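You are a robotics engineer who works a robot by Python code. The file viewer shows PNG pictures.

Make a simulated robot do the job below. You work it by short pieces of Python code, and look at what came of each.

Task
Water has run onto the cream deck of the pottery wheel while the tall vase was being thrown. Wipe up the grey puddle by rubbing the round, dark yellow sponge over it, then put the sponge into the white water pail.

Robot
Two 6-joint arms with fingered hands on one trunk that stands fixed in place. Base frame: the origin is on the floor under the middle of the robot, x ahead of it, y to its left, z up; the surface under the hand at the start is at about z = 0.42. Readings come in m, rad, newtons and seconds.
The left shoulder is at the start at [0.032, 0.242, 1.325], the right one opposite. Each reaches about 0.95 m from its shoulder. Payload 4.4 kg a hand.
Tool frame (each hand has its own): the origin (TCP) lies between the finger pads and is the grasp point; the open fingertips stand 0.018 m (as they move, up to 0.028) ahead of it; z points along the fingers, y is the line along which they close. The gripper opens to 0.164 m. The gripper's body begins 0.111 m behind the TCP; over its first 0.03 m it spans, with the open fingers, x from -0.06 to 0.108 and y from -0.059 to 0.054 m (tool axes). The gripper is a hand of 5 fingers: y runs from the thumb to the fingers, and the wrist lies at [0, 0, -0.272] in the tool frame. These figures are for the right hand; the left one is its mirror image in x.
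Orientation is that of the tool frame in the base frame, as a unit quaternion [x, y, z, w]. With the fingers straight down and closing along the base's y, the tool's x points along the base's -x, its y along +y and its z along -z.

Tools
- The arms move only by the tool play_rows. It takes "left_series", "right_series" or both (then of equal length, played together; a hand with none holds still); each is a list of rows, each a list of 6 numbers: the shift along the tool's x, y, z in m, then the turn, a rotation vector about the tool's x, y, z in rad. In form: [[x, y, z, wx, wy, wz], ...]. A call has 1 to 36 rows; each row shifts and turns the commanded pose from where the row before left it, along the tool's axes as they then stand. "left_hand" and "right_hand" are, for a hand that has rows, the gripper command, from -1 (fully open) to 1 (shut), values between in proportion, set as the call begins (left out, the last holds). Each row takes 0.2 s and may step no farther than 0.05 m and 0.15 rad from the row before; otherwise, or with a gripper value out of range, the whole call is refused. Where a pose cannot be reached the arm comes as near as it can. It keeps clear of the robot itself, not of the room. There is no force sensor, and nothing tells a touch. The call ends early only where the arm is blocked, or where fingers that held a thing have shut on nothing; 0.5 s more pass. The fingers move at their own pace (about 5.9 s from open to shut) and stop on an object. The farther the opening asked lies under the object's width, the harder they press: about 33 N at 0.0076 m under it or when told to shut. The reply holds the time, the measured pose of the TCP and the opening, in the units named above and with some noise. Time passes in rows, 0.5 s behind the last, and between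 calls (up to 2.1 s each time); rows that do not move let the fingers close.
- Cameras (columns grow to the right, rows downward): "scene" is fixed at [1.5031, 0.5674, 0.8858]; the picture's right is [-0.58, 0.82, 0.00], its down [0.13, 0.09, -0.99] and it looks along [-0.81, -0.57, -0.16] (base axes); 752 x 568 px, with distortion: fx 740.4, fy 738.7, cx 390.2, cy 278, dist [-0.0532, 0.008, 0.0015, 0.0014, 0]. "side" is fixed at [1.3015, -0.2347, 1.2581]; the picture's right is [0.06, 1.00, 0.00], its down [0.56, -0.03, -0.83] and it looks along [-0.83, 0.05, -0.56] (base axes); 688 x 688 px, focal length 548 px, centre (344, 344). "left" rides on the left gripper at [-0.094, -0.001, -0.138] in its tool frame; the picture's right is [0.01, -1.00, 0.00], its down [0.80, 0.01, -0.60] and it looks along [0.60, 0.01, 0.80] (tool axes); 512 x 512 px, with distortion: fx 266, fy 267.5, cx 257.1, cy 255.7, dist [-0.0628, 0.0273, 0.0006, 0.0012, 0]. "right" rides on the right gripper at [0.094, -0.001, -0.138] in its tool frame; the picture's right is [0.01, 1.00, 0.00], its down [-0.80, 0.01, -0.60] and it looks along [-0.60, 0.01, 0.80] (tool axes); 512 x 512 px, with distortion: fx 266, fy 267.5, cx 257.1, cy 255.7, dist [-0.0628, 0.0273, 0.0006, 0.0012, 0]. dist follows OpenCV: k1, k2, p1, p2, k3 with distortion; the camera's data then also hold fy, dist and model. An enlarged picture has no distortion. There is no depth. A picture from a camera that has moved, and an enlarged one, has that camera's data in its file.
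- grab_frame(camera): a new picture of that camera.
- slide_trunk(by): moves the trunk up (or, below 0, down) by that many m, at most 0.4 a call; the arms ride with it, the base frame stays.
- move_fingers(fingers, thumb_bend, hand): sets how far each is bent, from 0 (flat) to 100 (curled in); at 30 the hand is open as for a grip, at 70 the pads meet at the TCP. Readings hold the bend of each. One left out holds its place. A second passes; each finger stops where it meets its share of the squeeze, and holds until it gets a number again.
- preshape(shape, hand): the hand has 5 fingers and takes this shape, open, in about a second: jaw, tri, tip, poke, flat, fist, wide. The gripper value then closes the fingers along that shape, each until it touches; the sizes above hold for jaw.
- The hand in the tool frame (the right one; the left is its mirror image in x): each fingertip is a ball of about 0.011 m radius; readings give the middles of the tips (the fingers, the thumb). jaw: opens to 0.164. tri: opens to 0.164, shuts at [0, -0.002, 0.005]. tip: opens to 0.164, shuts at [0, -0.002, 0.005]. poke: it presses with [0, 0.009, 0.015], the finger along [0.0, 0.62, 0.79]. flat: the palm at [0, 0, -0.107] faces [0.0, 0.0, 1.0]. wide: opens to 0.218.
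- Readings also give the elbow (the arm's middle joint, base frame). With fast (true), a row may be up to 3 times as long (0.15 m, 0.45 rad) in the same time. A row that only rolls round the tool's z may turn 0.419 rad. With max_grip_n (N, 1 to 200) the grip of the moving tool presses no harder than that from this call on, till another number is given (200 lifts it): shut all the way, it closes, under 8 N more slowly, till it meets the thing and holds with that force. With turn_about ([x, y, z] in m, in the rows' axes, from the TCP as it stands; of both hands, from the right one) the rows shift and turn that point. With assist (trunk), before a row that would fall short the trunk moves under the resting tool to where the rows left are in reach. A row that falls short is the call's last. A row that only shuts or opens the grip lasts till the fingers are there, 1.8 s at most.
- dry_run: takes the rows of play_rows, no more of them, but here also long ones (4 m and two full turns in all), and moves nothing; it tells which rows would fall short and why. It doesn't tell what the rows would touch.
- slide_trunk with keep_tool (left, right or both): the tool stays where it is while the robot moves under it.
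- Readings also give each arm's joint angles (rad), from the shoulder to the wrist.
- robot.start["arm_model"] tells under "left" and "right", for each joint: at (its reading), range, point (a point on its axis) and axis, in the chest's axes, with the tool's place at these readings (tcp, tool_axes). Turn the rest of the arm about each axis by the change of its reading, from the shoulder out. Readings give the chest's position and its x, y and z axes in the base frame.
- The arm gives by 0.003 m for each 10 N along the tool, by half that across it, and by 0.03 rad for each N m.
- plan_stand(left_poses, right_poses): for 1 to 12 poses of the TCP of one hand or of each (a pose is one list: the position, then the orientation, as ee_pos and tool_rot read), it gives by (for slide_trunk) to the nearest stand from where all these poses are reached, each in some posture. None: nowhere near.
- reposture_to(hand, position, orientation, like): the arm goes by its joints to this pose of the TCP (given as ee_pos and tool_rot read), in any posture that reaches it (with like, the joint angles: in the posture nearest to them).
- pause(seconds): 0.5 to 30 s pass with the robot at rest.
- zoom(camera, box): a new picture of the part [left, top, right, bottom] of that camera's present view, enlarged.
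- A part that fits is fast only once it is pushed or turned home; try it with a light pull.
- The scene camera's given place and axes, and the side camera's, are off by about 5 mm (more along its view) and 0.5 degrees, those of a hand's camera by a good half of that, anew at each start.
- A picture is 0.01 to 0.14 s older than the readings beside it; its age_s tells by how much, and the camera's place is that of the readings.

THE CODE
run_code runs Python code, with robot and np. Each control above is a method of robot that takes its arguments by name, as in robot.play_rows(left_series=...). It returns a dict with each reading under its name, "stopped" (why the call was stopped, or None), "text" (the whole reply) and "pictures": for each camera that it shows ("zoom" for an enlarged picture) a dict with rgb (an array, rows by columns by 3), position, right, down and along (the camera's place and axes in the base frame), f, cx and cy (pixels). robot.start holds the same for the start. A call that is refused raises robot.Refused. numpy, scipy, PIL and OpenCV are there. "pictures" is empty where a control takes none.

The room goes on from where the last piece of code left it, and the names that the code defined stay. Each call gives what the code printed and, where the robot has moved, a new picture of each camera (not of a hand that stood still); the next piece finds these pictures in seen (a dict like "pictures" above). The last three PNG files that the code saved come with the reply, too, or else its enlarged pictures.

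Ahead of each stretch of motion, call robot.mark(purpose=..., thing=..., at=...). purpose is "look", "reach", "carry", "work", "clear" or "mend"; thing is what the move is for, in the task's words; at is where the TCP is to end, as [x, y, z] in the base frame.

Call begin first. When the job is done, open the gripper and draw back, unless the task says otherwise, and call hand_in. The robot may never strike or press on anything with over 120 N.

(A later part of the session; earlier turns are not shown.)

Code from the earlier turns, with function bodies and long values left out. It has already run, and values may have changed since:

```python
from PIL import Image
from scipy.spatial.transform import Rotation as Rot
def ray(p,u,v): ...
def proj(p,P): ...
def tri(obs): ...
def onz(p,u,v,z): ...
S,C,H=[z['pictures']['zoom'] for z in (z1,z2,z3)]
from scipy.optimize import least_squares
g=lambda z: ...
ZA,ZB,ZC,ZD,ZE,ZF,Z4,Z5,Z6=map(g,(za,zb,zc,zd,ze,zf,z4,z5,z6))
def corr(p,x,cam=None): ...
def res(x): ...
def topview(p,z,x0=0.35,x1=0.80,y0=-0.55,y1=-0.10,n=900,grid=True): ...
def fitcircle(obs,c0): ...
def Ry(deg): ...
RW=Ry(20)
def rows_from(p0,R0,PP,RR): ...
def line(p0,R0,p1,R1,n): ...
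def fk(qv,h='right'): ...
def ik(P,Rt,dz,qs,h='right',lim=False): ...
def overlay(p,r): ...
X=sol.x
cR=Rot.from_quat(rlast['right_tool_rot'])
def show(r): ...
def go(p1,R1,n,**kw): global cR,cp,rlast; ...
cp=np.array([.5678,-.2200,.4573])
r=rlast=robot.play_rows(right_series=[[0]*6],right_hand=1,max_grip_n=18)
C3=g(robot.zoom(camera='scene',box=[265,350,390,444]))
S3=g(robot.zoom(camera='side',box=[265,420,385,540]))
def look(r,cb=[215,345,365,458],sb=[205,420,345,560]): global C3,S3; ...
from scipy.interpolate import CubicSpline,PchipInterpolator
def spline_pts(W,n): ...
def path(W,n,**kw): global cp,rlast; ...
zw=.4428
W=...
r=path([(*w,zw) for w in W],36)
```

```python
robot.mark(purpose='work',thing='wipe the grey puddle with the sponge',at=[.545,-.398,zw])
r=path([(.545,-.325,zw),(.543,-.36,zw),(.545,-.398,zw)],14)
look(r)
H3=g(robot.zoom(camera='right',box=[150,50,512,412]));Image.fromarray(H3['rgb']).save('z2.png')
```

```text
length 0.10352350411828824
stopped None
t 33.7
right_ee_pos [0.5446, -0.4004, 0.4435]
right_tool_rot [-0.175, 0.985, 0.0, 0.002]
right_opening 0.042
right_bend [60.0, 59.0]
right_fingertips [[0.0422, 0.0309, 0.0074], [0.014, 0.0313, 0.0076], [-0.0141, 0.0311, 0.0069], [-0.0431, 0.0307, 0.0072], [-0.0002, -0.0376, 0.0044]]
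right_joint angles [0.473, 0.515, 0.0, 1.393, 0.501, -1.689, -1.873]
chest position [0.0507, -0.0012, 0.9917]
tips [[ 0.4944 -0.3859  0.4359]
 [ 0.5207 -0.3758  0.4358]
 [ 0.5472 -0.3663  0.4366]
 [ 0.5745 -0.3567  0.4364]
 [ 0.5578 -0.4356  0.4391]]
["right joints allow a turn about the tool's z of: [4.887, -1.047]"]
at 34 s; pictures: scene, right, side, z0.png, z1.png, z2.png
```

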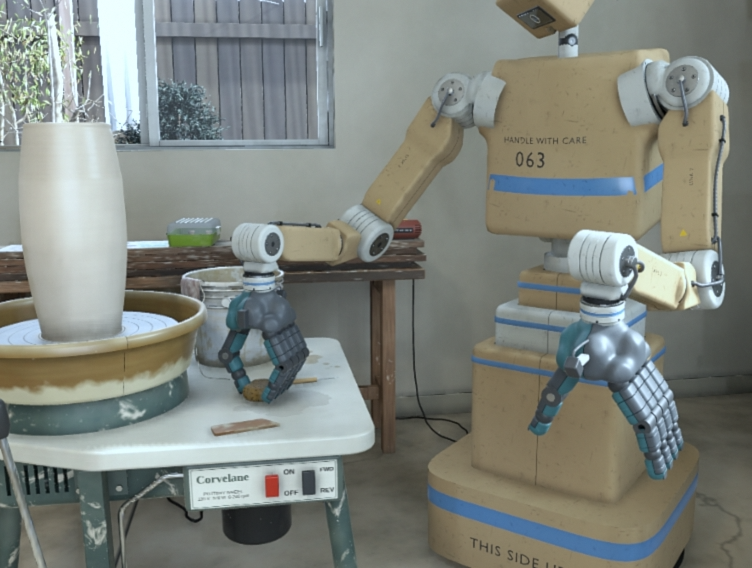

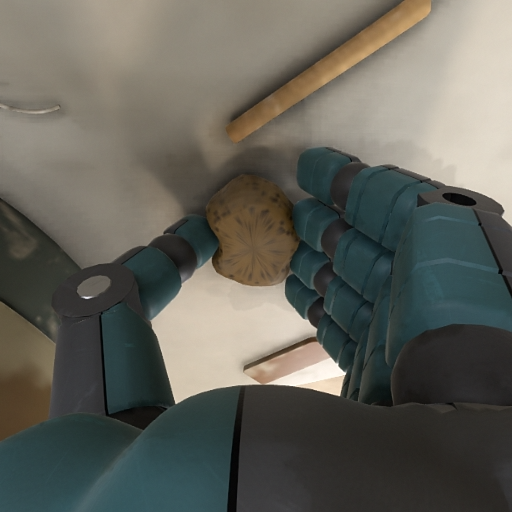

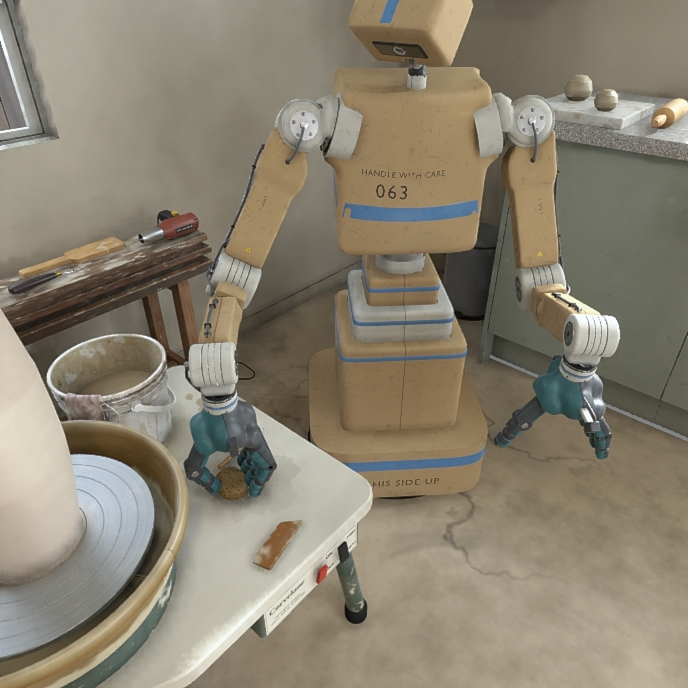

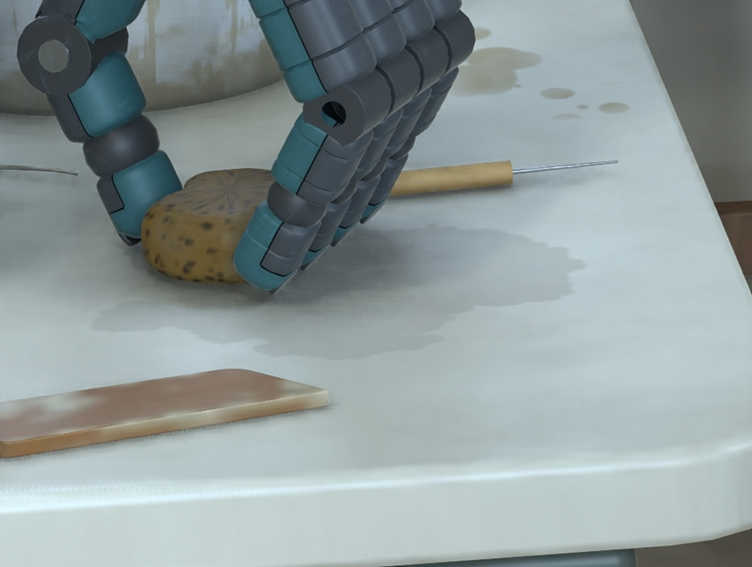

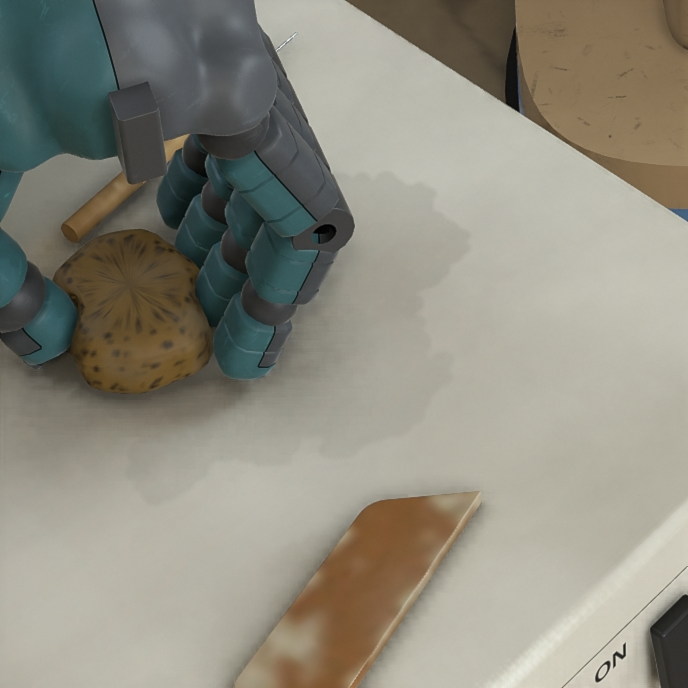

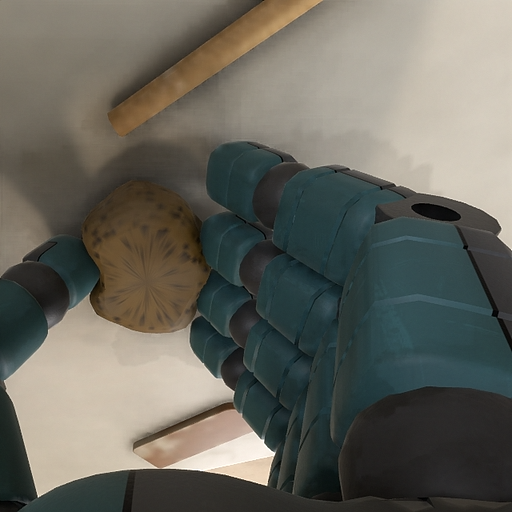

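```python
def avgzoom(cam,box,n=3):
    ps=[g(robot.zoom(camera=cam,box=box)) for _ in range(n)];p=dict(ps[0]);p['rgb']=np.mean([a['rgb'] for a in ps],0).astype(np.uint8);p['cam']=cam;return p
def enh(im,lo,hi):return np.clip((im.astype(float)-lo)/(hi-lo)*255,0,255).astype(np.uint8)
Sx=avgzoom('side',[205,420,345,560]);Cx=avgzoom('scene',[215,345,365,458])
Image.fromarray(enh(topview(corr(Sx,X),.422,.43,.68,-.47,-.22,700,False),100,200)).save('z0.png')
Image.fromarray(enh(Cx['rgb'],100,215)).save('z1.png')
CH0=np.array(r['chest position']);CA=np.array(r['chest axes']).T;qc=np.array(r['right_joint angles'])
Wc=[(.535,-.392,.50),(.52,-.40,.59),(.495,-.445,.665),(.44,-.54,.675),(.39,-.63,.655),(.381,-.644,.61),(.381,-.644,.555)]
PP,L=spline_pts([cp]+Wc,28)
qq=qc
for P in PP:
    qq,e=ik(P,RW,0,qq);print(P,qq.round(2),round(e,3),'pan',round(np.hypot(P[0]-.749,P[1]+.674)-.241,3),'pail',round(np.hypot(P[0]-.381,P[1]+.644),3))
print(robot.dry_run(right_series=rows_from(cp,cR,PP,[cR]*28))['text'])
```

```text
[ 0.5438 -0.3968  0.4498] [ 0.48  0.51  0.    1.38  0.5  -1.7  -1.87] 0.0 pan 0.104 pail 0.296
[ 0.5413 -0.3946  0.4639] [ 0.48  0.53  0.    1.43  0.52 -1.74 -1.85] 0.0 pan 0.107 pail 0.296
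[ 0.5376 -0.3925  0.4849] [ 0.47  0.55  0.    1.49  0.55 -1.79 -1.82] 0.0 pan 0.111 pail 0.296
[ 0.534 -0.392  0.506] [ 0.47  0.57  0.    1.55  0.58 -1.84 -1.79] 0.0 pan 0.114 pail 0.295
[ 0.5307 -0.3929  0.5276] [ 0.48  0.6   0.    1.6   0.62 -1.88 -1.76] 0.0 pan 0.115 pail 0.292
[ 0.5274 -0.3946  0.5493] [ 0.48  0.64  0.    1.65  0.67 -1.92 -1.73] 0.0 pan 0.116 pail 0.289
[ 0.5239 -0.3971  0.5705] [ 0.49  0.68  0.    1.69  0.72 -1.96 -1.69] 0.0 pan 0.116 pail 0.285
[ 0.5199 -0.4001  0.5905] [ 0.5   0.72  0.    1.72  0.77 -1.99 -1.66] 0.0 pan 0.116 pail 0.281
[ 0.5151 -0.406   0.6117] [ 0.5   0.78  0.    1.75  0.84 -2.01 -1.63] 0.0 pan 0.115 pail 0.273
[ 0.5097 -0.416   0.6339] [ 0.51  0.85  0.    1.78  0.92 -2.02 -1.59] 0.0 pan 0.111 pail 0.262
[ 0.5035 -0.4286  0.6527] [ 0.5   0.92  0.    1.79  1.01 -2.01 -1.57] 0.0 pan 0.106 pail 0.248
[ 0.4965 -0.4422  0.664 ] [ 0.48  0.99  0.    1.8   1.08 -1.98 -1.56] 0.0 pan 0.102 pail 0.233
[ 0.4883 -0.4568  0.6677] [ 0.45  1.06  0.    1.8   1.14 -1.94 -1.57] 0.0 pan 0.098 pail 0.216
[ 0.4781 -0.4744  0.6706] [ 0.4   1.14  0.    1.8   1.2  -1.88 -1.58] 0.0 pan 0.096 pail 0.195
[ 0.4667 -0.4938  0.6728] [ 0.34  1.23  0.    1.8   1.27 -1.8  -1.6 ] 0.0 pan 0.094 pail 0.173
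[ 0.4549 -0.514   0.6742] [ 0.27  1.32  0.    1.79  1.35 -1.71 -1.63] 0.0 pan 0.094 pail 0.15
[ 0.4436 -0.5337  0.675 ] [ 0.2   1.41  0.    1.77  1.42 -1.62 -1.66] 0.0 pan 0.095 pail 0.127
[ 0.4327 -0.5531  0.6746] [ 0.11  1.5   0.    1.75  1.49 -1.52 -1.71] 0.0 pan 0.098 pail 0.105
[ 0.421  -0.5744  0.6724] [ 0.01  1.6   0.    1.72  1.57 -1.41 -1.76] 0.0 pan 0.102 pail 0.08
[ 0.4094 -0.5956  0.6685] [-0.1   1.69  0.    1.69  1.66 -1.3  -1.83] 0.0 pan 0.108 pail 0.056
[ 0.3991 -0.6143  0.6632] [-0.2   1.76  0.    1.65  1.75 -1.2  -1.9 ] 0.0 pan 0.114 pail 0.035
[ 0.3912 -0.628   0.6565] [-0.26  1.79  0.    1.62  1.79 -1.14 -1.95] 0.0 pan 0.12 pail 0.019
[ 0.3856 -0.6369  0.6434] [-0.24  1.73  0.    1.6   1.74 -1.17 16.88] 0.0 pan 0.124 pail 0.008
[ 0.3815 -0.6432  0.62  ] [-0.24  1.73  0.    1.6   1.74 -1.17 16.88] 0.025 pan 0.128 pail 0.001
[ 0.381  -0.644   0.5983] [-0.13  1.51  0.    1.55  1.53 -1.27 16.87] 0.0 pan 0.128 pail 0.0
[ 0.381  -0.644   0.5769] [-0.09  1.43  0.    1.53  1.45 -1.31 16.86] 0.0 pan 0.128 pail 0.0
[ 0.381  -0.644   0.5624] [-0.07  1.38  0.    1.51  1.4  -1.32 16.85] 0.0 pan 0.128 pail 0.0
[ 0.381 -0.644  0.555] [-0.06  1.35  0.    1.5   1.37 -1.33 16.84] 0.0 pan 0.128 pail 0.0
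every row is in reach
right fingertips at the last pose, as now bent (base frame): [[0.33, -0.63, 0.547], [0.357, -0.62, 0.547], [0.384, -0.611, 0.547], [0.411, -0.601, 0.548], [0.394, -0.68, 0.551]]
at 34 s; pictures: scene, side, z0.png, z1.png
```

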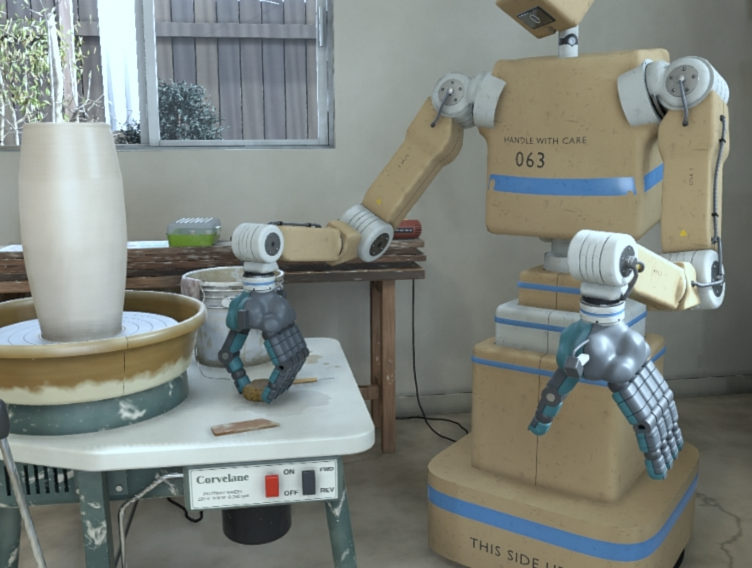

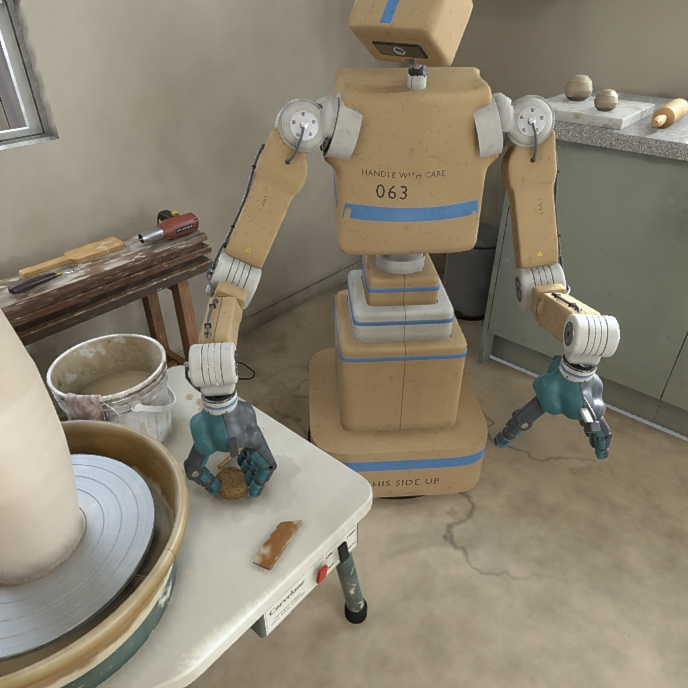

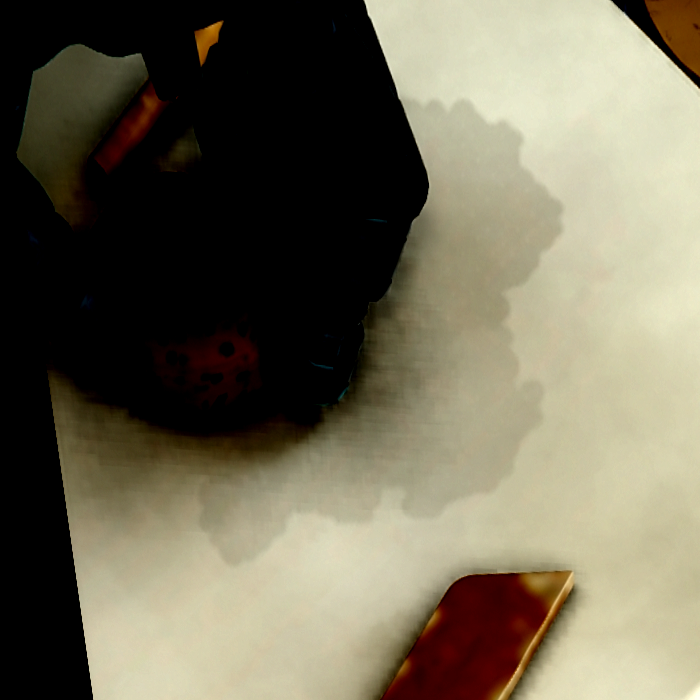

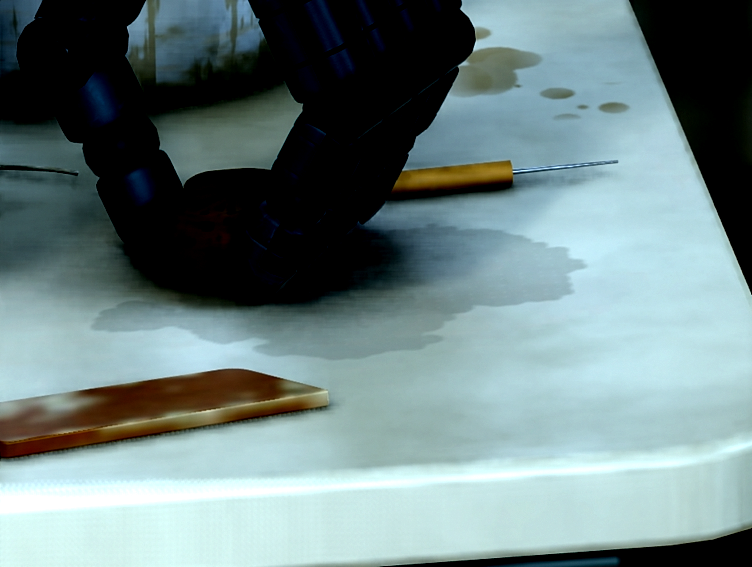

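```python
def path2(W,leans,n,dry=False,**kw):
    global cp,cR,rlast
    W=np.array([cp]+list(W),float);d=np.r_[0,np.cumsum(np.linalg.norm(np.diff(W,axis=0),axis=1))]
    w=np.minimum(1,np.minimum(np.arange(1,n+1),np.arange(n,0,-1))/3.);s=np.cumsum(w)/w.sum()*d[-1]
    PP=PchipInterpolator(d,W)(s);LL=PchipInterpolator(d,leans)(s)
    RR=[Rot.from_euler('y',-l,degrees=True)*RW for l in LL]
    rows=rows_from(cp,cR,PP,RR)
    if dry:
        qq=np.array(rlast['right_joint angles'])
        for P,R in zip(PP,RR):
            qq,e=ik(P,R,0,qq,lim=True);print(P,qq.round(2),round(e,3))
        t=robot.dry_run(right_series=rows)['text'];print(t);return t
    rlast=robot.play_rows(right_series=rows,**kw);cp=PP[-1];cR=RR[-1];show(rlast);return rlast
robot.mark(purpose='carry',thing='sponge into the white water pail',at=[.381,-.644,.555])
r=path2([(.535,-.394,.50),(.52,-.40,.59)],[0,2,8],8)
look(r,cb=[185,300,395,458],sb=[180,380,360,560])
```

```text
stopped None
t 35.8
right_ee_pos [0.5206, -0.4022, 0.5889]
right_tool_rot [-0.175, 0.982, -0.014, 0.07]
right_opening 0.0417
right_bend [60.0, 59.0]
right_fingertips [[0.0422, 0.0309, 0.0074], [0.014, 0.0313, 0.0076], [-0.0141, 0.0311, 0.0069], [-0.0431, 0.0307, 0.0072], [-0.0002, -0.0376, 0.0044]]
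right_joint angles [0.382, 0.789, 0.0, 1.88, 0.805, -1.84, -1.59]
chest position [0.0506, -0.0017, 0.9917]
tips [[ 0.4719 -0.3878  0.5744]
 [ 0.498  -0.3777  0.5779]
 [ 0.5241 -0.3682  0.5823]
 [ 0.5512 -0.3585  0.5859]
 [ 0.5343 -0.4374  0.5865]]
["right joints allow a turn about the tool's z of: [4.538, -1.396]"]
at 36 s; pictures: scene, right, side, z0.png, z1.png
```

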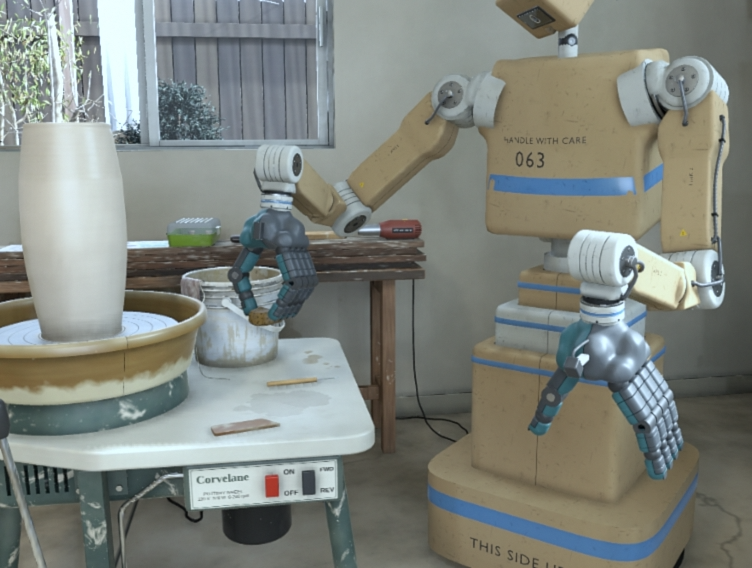

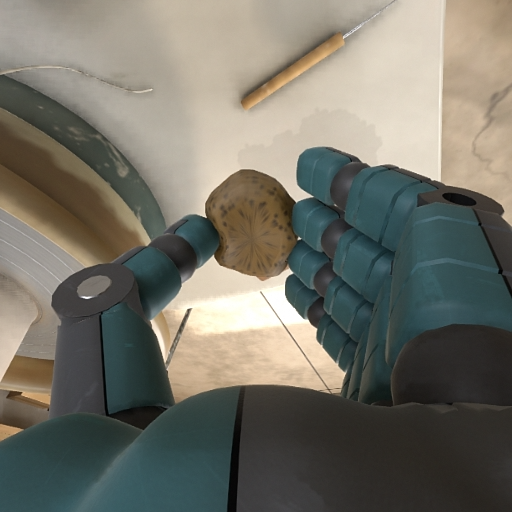

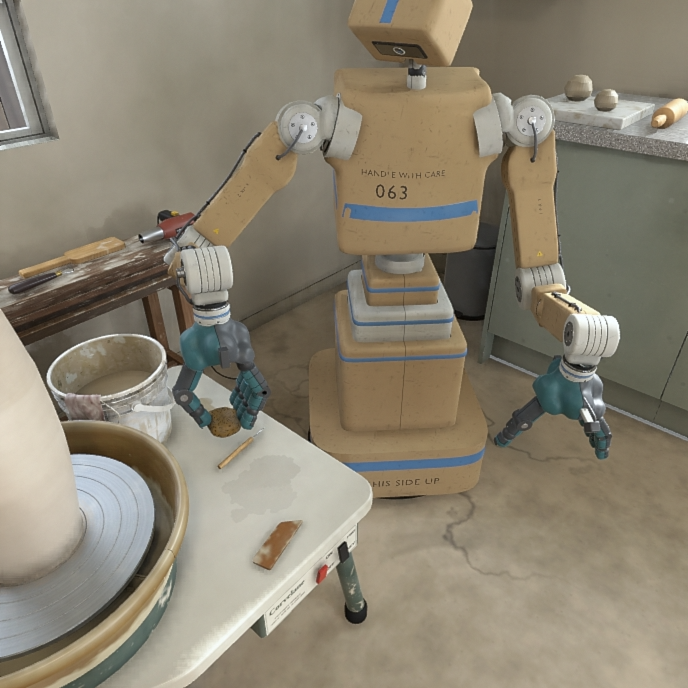

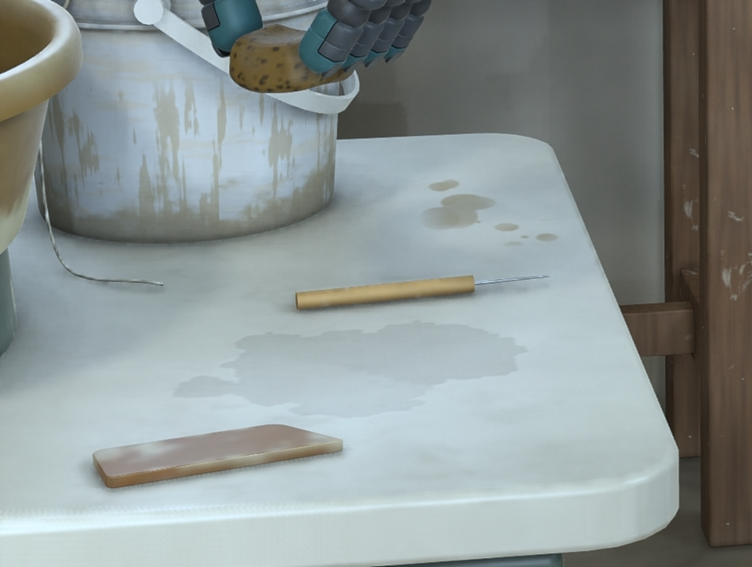

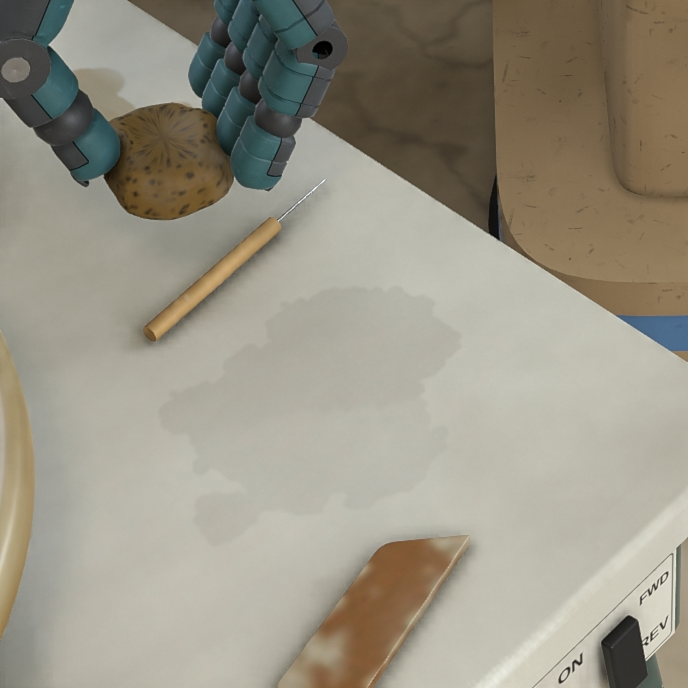

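```python
print('pail',fitcircle([(Z5,37,205),(Z5,195,43),(Z5,437,285),(Z5,110,380),(Z5,340,100),(Z5,75,90),(Z4,92,235),(Z4,365,82),(Z4,503,160),(Z4,200,118),(Z4,400,280),(C,388,60),(C,260,41)],[.45,-.7,.6,.11]))
Wc=[(.495,-.44,.665),(.44,-.54,.68),(.395,-.625,.668),(.382,-.649,.645)];Ln=[8,9,5,1,0]
t=path2(Wc,Ln,16,dry=True)
if 'every row is in reach' in t:
    r=path2(Wc,Ln,16)
    look(r,cb=[150,190,330,326],sb=[20,260,200,440])
```

```text
pail (array([ 0.3828, -0.6414,  0.6139,  0.1142]), np.float64(0.0057976734962149196))
[ 0.5183 -0.4023  0.5992] [ 0.39  0.8   0.    1.87  0.83 -1.84 -1.59] 0.0
[ 0.5146 -0.4079  0.6172] [ 0.39  0.86  0.    1.89  0.89 -1.84 -1.56] 0.0
[ 0.5081 -0.4183  0.6411] [ 0.39  0.96  0.    1.93  0.99 -1.82 -1.51] 0.0
[ 0.5006 -0.4306  0.6585] [ 0.37  1.06  0.    1.94  1.09 -1.78 -1.49] 0.0
[ 0.4922 -0.4447  0.6667] [ 0.33  1.15  0.    1.95  1.16 -1.72 -1.48] 0.0
[ 0.482  -0.4627  0.6716] [ 0.27  1.25  0.    1.94  1.24 -1.64 -1.49] 0.0
[ 0.4703 -0.484   0.6756] [ 0.21  1.36  0.    1.92  1.33 -1.55 -1.52] 0.0
[ 0.4578 -0.5069  0.6784] [ 0.13  1.48  0.    1.89  1.43 -1.45 -1.56] 0.0
[ 0.4456 -0.5297  0.6798] [ 0.04  1.59  0.    1.85  1.52 -1.35 -1.62] 0.0
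[ 0.434  -0.5511  0.6798] [-0.06  1.7   0.    1.81  1.63 -1.25 -1.69] 0.0
[ 0.4224 -0.5731  0.6782] [-0.19  1.82  0.    1.76  1.75 -1.12 -1.78] 0.0
[ 0.4109 -0.5949  0.6751] [-0.32  1.93  0.    1.7   1.9  -1.01 -1.89] 0.001
[ 0.4001 -0.6154  0.6707] [-0.36  1.93  0.    1.64  1.94 -1.01 -1.96] 0.003
[ 0.3905 -0.6334  0.663 ] [-0.4   1.93  0.    1.6   1.97 -1.   -2.03] 0.001
[ 0.3847 -0.644   0.6514] [-0.31  1.8   0.    1.58  1.83 -1.1  -2.01] 0.0
[ 0.382 -0.649  0.645] [-0.27  1.75  0.    1.56  1.78 -1.15 -2.01] 0.0
right hand would fall short: row 12, 14 (row 12: the arm can't take that pose from this posture; short by 0.024 m and 0.017 rad; another posture of the arm reaches the last pose; with assist the robot looks for a place from which the rows are in reach)
right fingertips at the last pose, as now bent (base frame): [[0.331, -0.636, 0.637], [0.358, -0.626, 0.637], [0.384, -0.616, 0.637], [0.411, -0.606, 0.638], [0.395, -0.686, 0.641]]
at 36 s; pictures: scene, side
```

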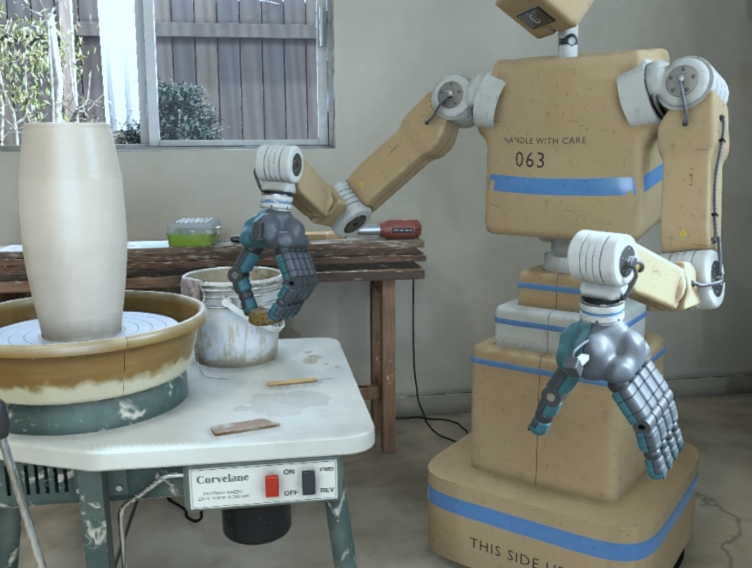

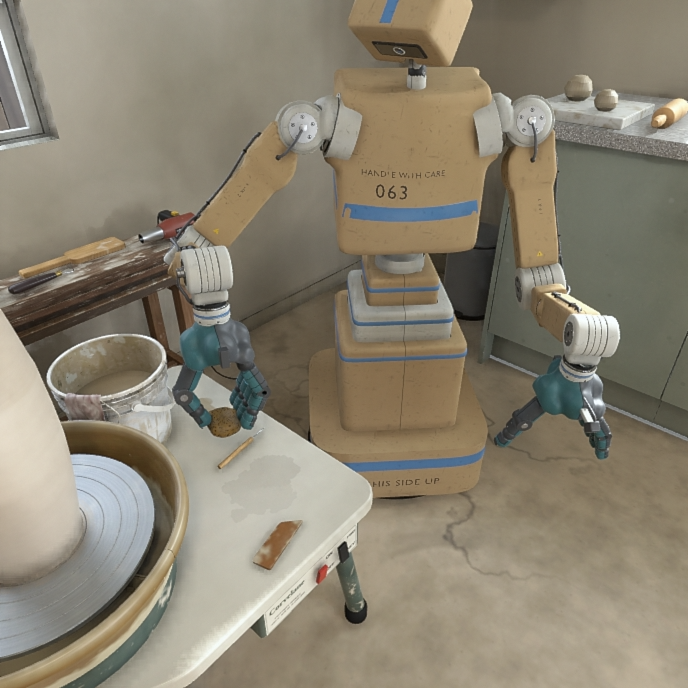

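```python
r=rlast=robot.slide_trunk(by=0.10);show(r)
cp=cp+[0,0,.10]
assert np.linalg.norm(cp-r['right_ee_pos'])<.008
CH0=np.array(r['chest position']);CA=np.array(r['chest axes']).T
Wc=[(.44,-.53,.688),(.394,-.625,.675),(.383,-.647,.65)];Ln=[8,4,1,0]
t=path2(Wc,Ln,14,dry=True)
if 'every row is in reach' in t:
    r=path2(Wc,Ln,14)
    look(r,cb=[150,190,330,326],sb=[20,260,200,440])
```

```text
stopped None
t 37.6
right_ee_pos [0.5195, -0.4021, 0.6902]
right_tool_rot [-0.174, 0.982, -0.011, 0.072]
right_opening 0.0417
right_bend [60.0, 59.0]
right_fingertips [[0.0422, 0.0309, 0.0074], [0.014, 0.0313, 0.0076], [-0.0141, 0.0311, 0.0069], [-0.0431, 0.0307, 0.0072], [-0.0002, -0.0376, 0.0044]]
right_joint angles [0.368, 0.717, 0.0, 1.806, 0.744, -1.859, -1.655]
chest position [0.0299, -0.0012, 1.0912]
tips [[ 0.4709 -0.3875  0.6756]
 [ 0.4969 -0.3775  0.6793]
 [ 0.523  -0.368   0.6839]
 [ 0.5501 -0.3584  0.6876]
 [ 0.5331 -0.4373  0.6876]]
[]
[ 0.5153 -0.4068  0.69  ] [ 0.37  0.73  0.    1.78  0.75 -1.86 -1.67] 0.0
[ 0.5061 -0.4204  0.6899] [ 0.35  0.77  0.    1.78  0.8  -1.83 -1.67] 0.0
[ 0.4925 -0.441   0.6898] [ 0.3   0.85  0.    1.78  0.87 -1.8  -1.67] 0.0
[ 0.4794 -0.4617  0.6895] [ 0.26  0.92  0.    1.78  0.93 -1.75 -1.68] 0.0
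[ 0.4668 -0.4827  0.6891] [ 0.22  0.98  0.    1.77  0.99 -1.71 -1.69] 0.0
[ 0.4545 -0.5038  0.6887] [ 0.18  1.05  0.    1.75  1.05 -1.66 -1.71] 0.0
[ 0.4427 -0.5251  0.6881] [ 0.14  1.11  0.    1.72  1.11 -1.61 -1.74] 0.0
[ 0.4311 -0.5471  0.6873] [ 0.1   1.17  0.    1.69  1.16 -1.57 -1.78] 0.0
[ 0.4198 -0.5703  0.6854] [ 0.07  1.22  0.    1.65  1.21 -1.52 -1.83] 0.0
[ 0.4091 -0.5933  0.6824] [ 0.04  1.25  0.    1.6   1.25 -1.49 -1.88] 0.0
[ 0.3991 -0.6144  0.6781] [ 0.02  1.27  0.    1.55  1.27 -1.47 -1.94] 0.0
[ 0.3904 -0.6322  0.6703] [ 0.01  1.27  0.    1.49  1.28 -1.45 -1.99] 0.0
[ 0.3854 -0.6423  0.6572] [ 0.01  1.25  0.    1.45  1.26 -1.45 -2.03] 0.0
[ 0.383 -0.647  0.65 ] [ 0.01  1.23  0.    1.42  1.25 -1.45 -2.06] 0.0
every row is in reach
right fingertips at the last pose, as now bent (base frame): [[0.332, -0.634, 0.642], [0.36, -0.624, 0.642], [0.386, -0.614, 0.642], [0.413, -0.604, 0.643], [0.396, -0.684, 0.646]]
stopped None
t 41.5
right_ee_pos [0.3827, -0.6482, 0.6505]
right_tool_rot [-0.174, 0.985, -0.002, 0.001]
right_opening 0.0417
right_bend [60.0, 59.0]
right_fingertips [[0.0422, 0.0309, 0.0074], [0.014, 0.0313, 0.0076], [-0.0141, 0.0311, 0.0069], [-0.0431, 0.0307, 0.0072], [-0.0002, -0.0376, 0.0044]]
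right_joint angles [-0.016, 1.26, 0.0, 1.461, 1.267, -1.424, -2.03]
chest position [0.0308, -0.0036, 1.0913]
tips [[ 0.3325 -0.6337  0.6429]
 [ 0.3588 -0.6236  0.6427]
 [ 0.3853 -0.6142  0.6435]
 [ 0.4127 -0.6046  0.6432]
 [ 0.3958 -0.6835  0.6463]]
["right joints allow a turn about the tool's z of: [5.061, -0.873]"]
at 41 s; pictures: scene, right, left, side, z0.png, z1.png
```

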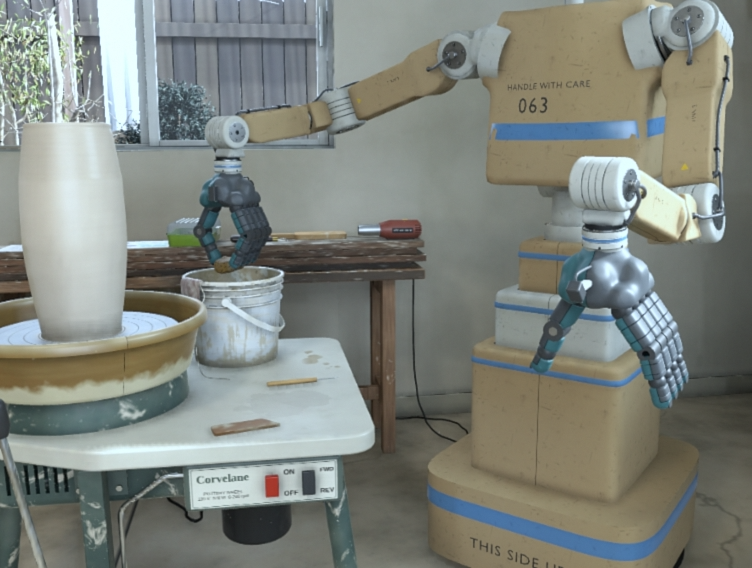

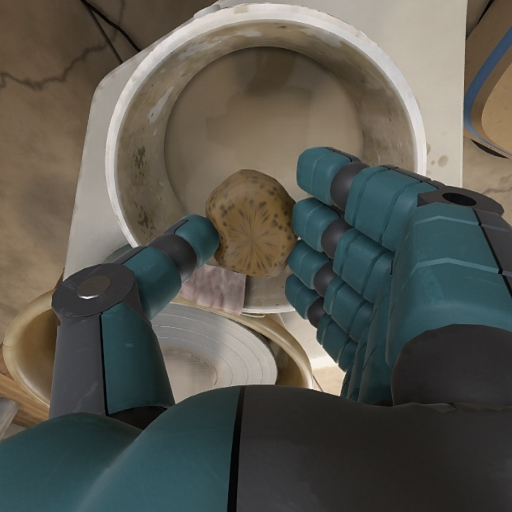

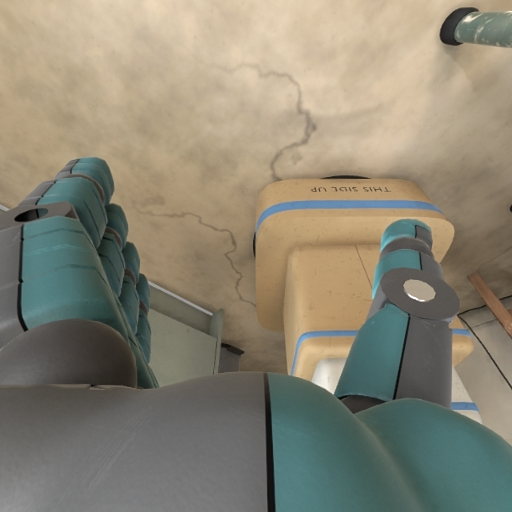

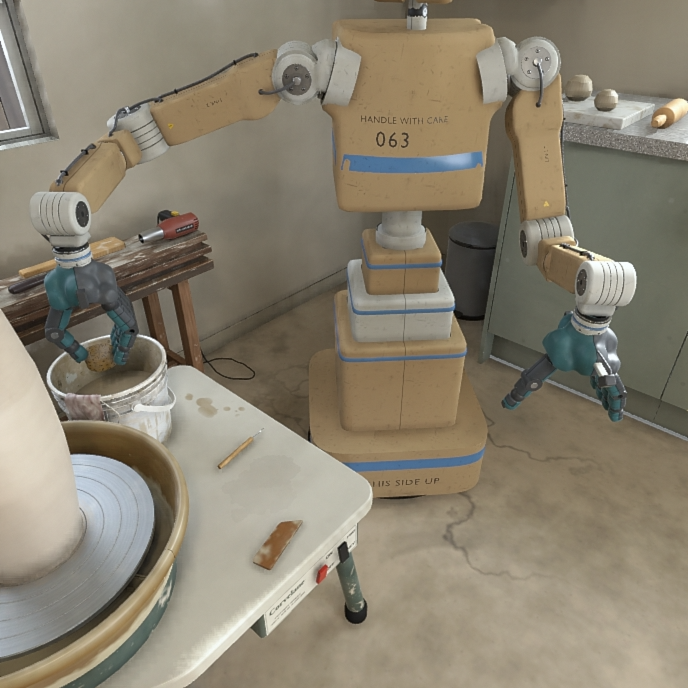

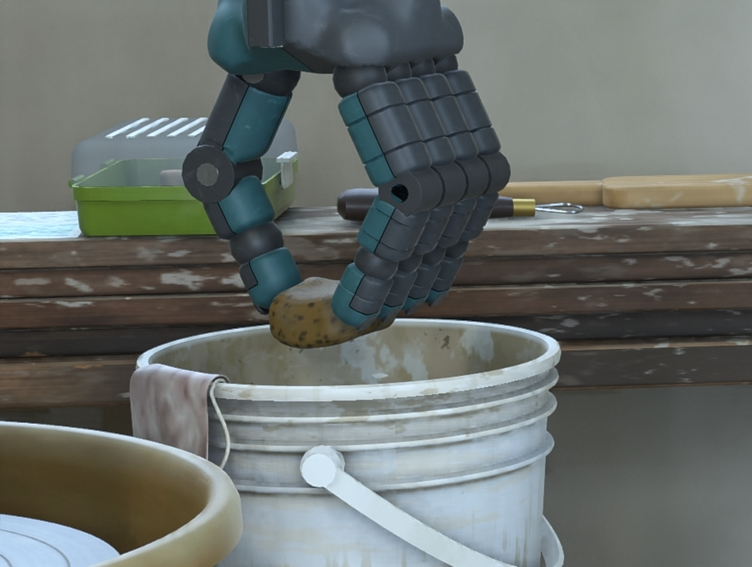

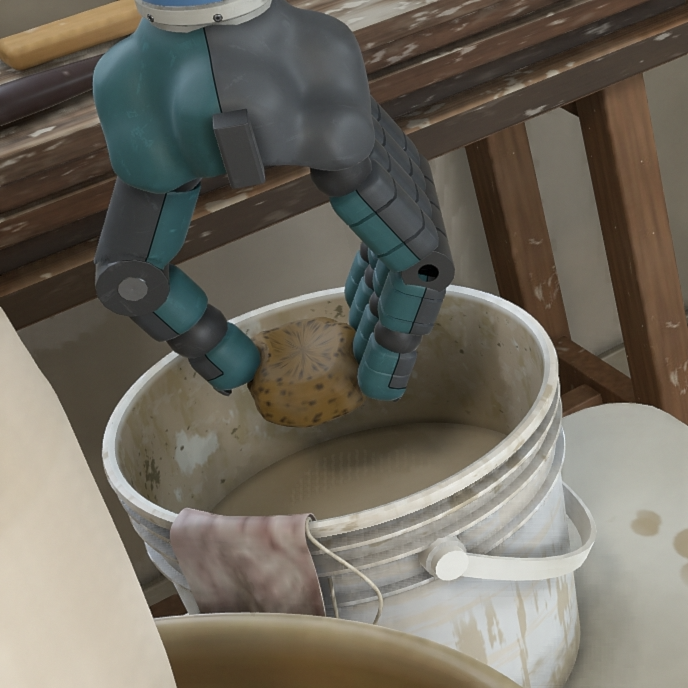

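```python
Hh=dict(seen['right']);Hh['cam']='right'
Q=np.array([onz(corr(Hh,X),u,v,.614)[:2] for u,v in [(115,160),(265,19),(417,150),(150,75),(380,68),(133,228),(265,309)]])
s=least_squares(lambda c:np.linalg.norm(Q-c[:2],axis=1)-c[2],[.38,-.64,.1]);print(s.x,s.fun)
c=s.x[:2];assert np.linalg.norm(c-[.382,-.643])<.012
tgt=np.r_[c+.005*np.array([.342,-.94]),.572]
robot.mark(purpose='carry',thing='sponge into the white water pail',at=[float(a) for a in tgt])
r=go(tgt,RW,7)
robot.mark(purpose='clear',thing='sponge in the white water pail',at=[.39,-.52,.74])
r=rlast=robot.play_rows(right_series=[[0]*6],right_hand=1-2*.084/.164);show(r)
look(r,cb=[150,190,330,326],sb=[20,260,200,440])
```

```text
[ 0.3772 -0.644   0.1049] [ 0.0011  0.0003 -0.0002  0.0003 -0.0004 -0.0017  0.0007]
stopped None
t 43.2
right_ee_pos [0.38, -0.648, 0.5726]
right_tool_rot [-0.173, 0.985, -0.003, 0.002]
right_opening 0.0417
right_bend [60.0, 59.0]
right_fingertips [[0.0422, 0.0309, 0.0074], [0.014, 0.0313, 0.0076], [-0.0141, 0.0311, 0.0069], [-0.0431, 0.0307, 0.0072], [-0.0002, -0.0376, 0.0044]]
right_joint angles [0.033, 1.07, 0.0, 1.321, 1.089, -1.386, -2.129]
chest position [0.0308, -0.0035, 1.0912]
tips [[ 0.3298 -0.6334  0.5649]
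 [ 0.3562 -0.6234  0.5648]
 [ 0.3827 -0.614   0.5655]
 [ 0.4101 -0.6045  0.5653]
 [ 0.393  -0.6833  0.5684]]
["right joints allow a turn about the tool's z of: [5.061, -0.873]"]
stopped None
t 44.3
right_ee_pos [0.3798, -0.6482, 0.5728]
right_tool_rot [-0.172, 0.985, -0.003, 0.001]
right_opening 0.0847
right_bend [49.0, 49.0]
right_fingertips [[0.043, 0.0531, 0.0063], [0.0144, 0.0531, 0.0068], [-0.0138, 0.0525, 0.0075], [-0.0431, 0.0528, 0.0074], [-0.0004, -0.0572, 0.0022]]
right_joint angles [0.031, 1.07, 0.0, 1.323, 1.089, -1.386, -2.129]
chest position [0.0308, -0.0034, 1.0913]
tips [[ 0.3214 -0.6129  0.5661]
 [ 0.3483 -0.6032  0.5657]
 [ 0.375  -0.5942  0.565 ]
 [ 0.4025 -0.584   0.5651]
 [ 0.3996 -0.7019  0.571 ]]
["right joints allow a turn about the tool's z of: [5.061, -0.873]"]
at 44 s; pictures: scene, right, side, z0.png, z1.png
```

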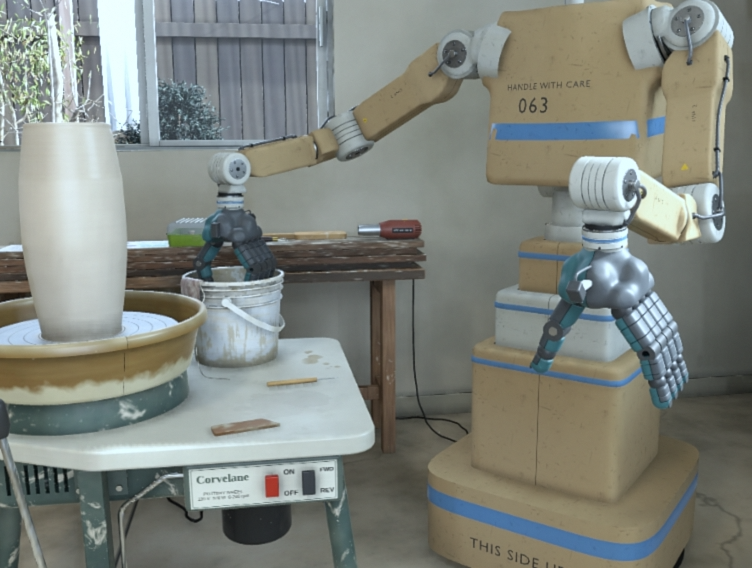

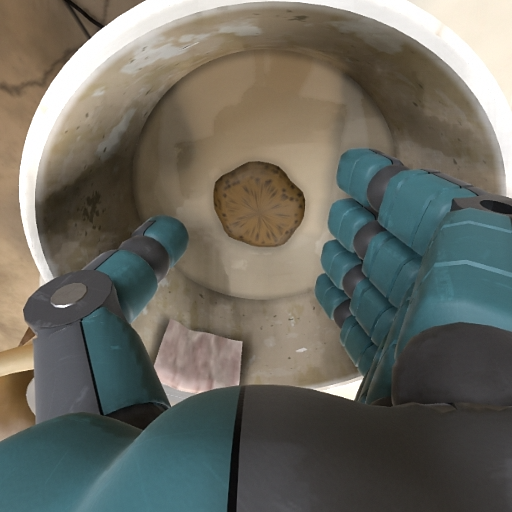

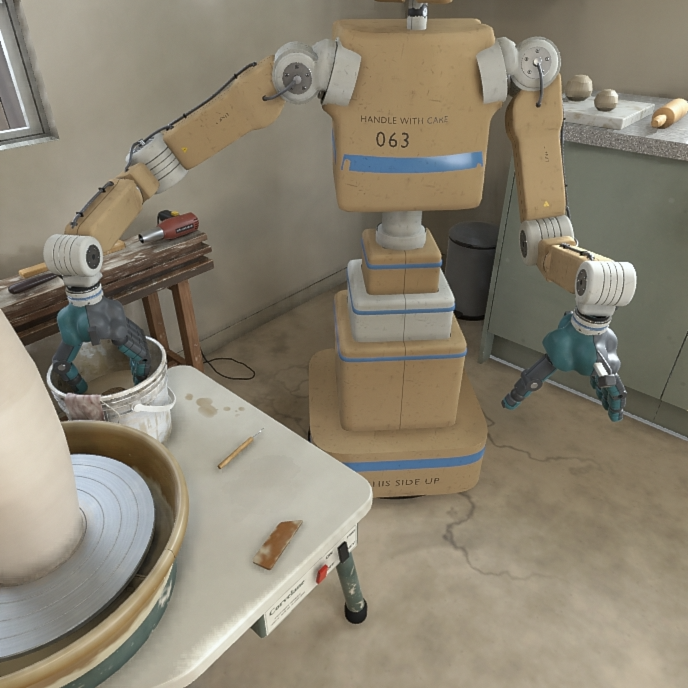

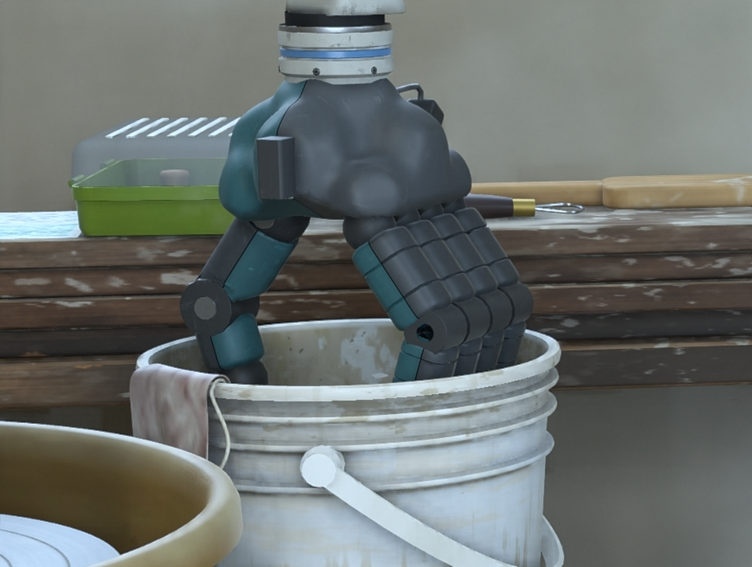

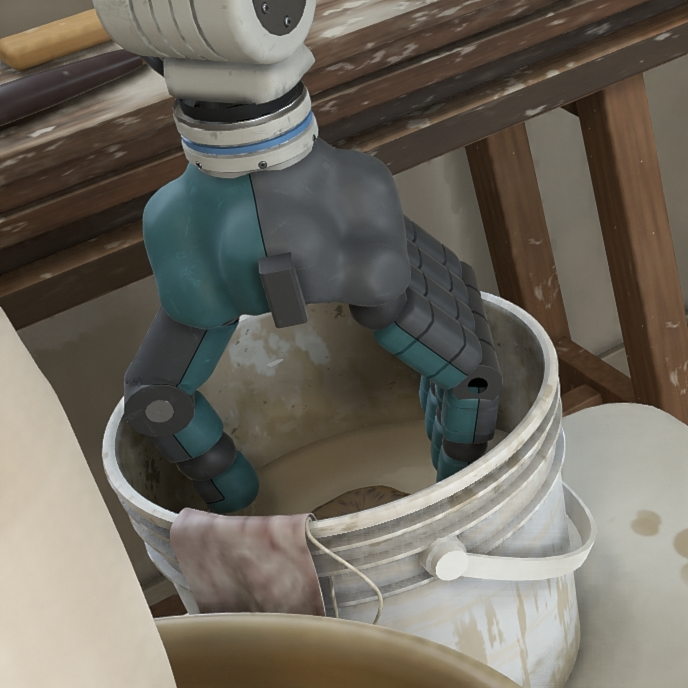

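```python
a=np.r_[cp[:2],.665];b=np.array([.385,-.52,.745])
t=robot.dry_run(right_series=line(cp,cR,a,RW,6)+line(a,RW,b,RW,13))['text'];print(t)
if 'every row is in reach' in t:
    robot.mark(purpose='clear',thing='white water pail',at=[float(v) for v in b])
    r=go(a,RW,6)
    r=go(b,RW,13,right_hand=-1)
    look(r,cb=[170,250,390,470],sb=[180,400,380,600])
```

```text
every row is in reach
right fingertips at the last pose, as now bent (base frame): [[0.326, -0.485, 0.737], [0.353, -0.476, 0.737], [0.38, -0.466, 0.737], [0.407, -0.456, 0.738], [0.404, -0.574, 0.741]]
stopped None
t 46.1
right_ee_pos [0.3795, -0.6494, 0.6645]
right_tool_rot [-0.172, 0.985, -0.003, 0.001]
right_opening 0.0852
right_bend [49.0, 49.0]
right_fingertips [[0.043, 0.0531, 0.0063], [0.0144, 0.0531, 0.0068], [-0.0138, 0.0525, 0.0075], [-0.0431, 0.0528, 0.0074], [-0.0004, -0.0572, 0.0043]]
right_joint angles [-0.042, 1.311, 0.0, 1.484, 1.316, -1.41, -2.016]
chest position [0.0308, -0.0035, 1.0912]
tips [[ 0.3211 -0.6141  0.6578]
 [ 0.348  -0.6044  0.6574]
 [ 0.3747 -0.5954  0.6567]
 [ 0.4022 -0.5852  0.6568]
 [ 0.3993 -0.7031  0.6606]]
["right joints allow a turn about the tool's z of: [4.887, -0.873]"]
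stopped None
t 49.8
right_ee_pos [0.3847, -0.5203, 0.7448]
right_tool_rot [-0.173, 0.985, 0.001, 0.003]
right_opening 0.164
right_bend [30.0, 23.0]
right_fingertips [[0.0432, 0.0928, 0.0071], [0.0137, 0.0935, 0.0067], [-0.014, 0.0934, 0.0061], [-0.0439, 0.0928, 0.0072], [-0.0001, -0.0967, 0.0035]]
right_joint angles [-0.061, 1.497, 0.0, 1.922, 1.45, -1.447, -1.585]
chest position [0.0281, -0.0022, 1.091]
tips [[ 0.3125 -0.4478  0.7375]
 [ 0.34   -0.437   0.7381]
 [ 0.3661 -0.4277  0.7389]
 [ 0.3944 -0.4181  0.738 ]
 [ 0.4178 -0.6112  0.7412]]
["right joints allow a turn about the tool's z of: [4.538, -1.396]"]
at 50 s; pictures: scene, right, side, z0.png, z1.png
```

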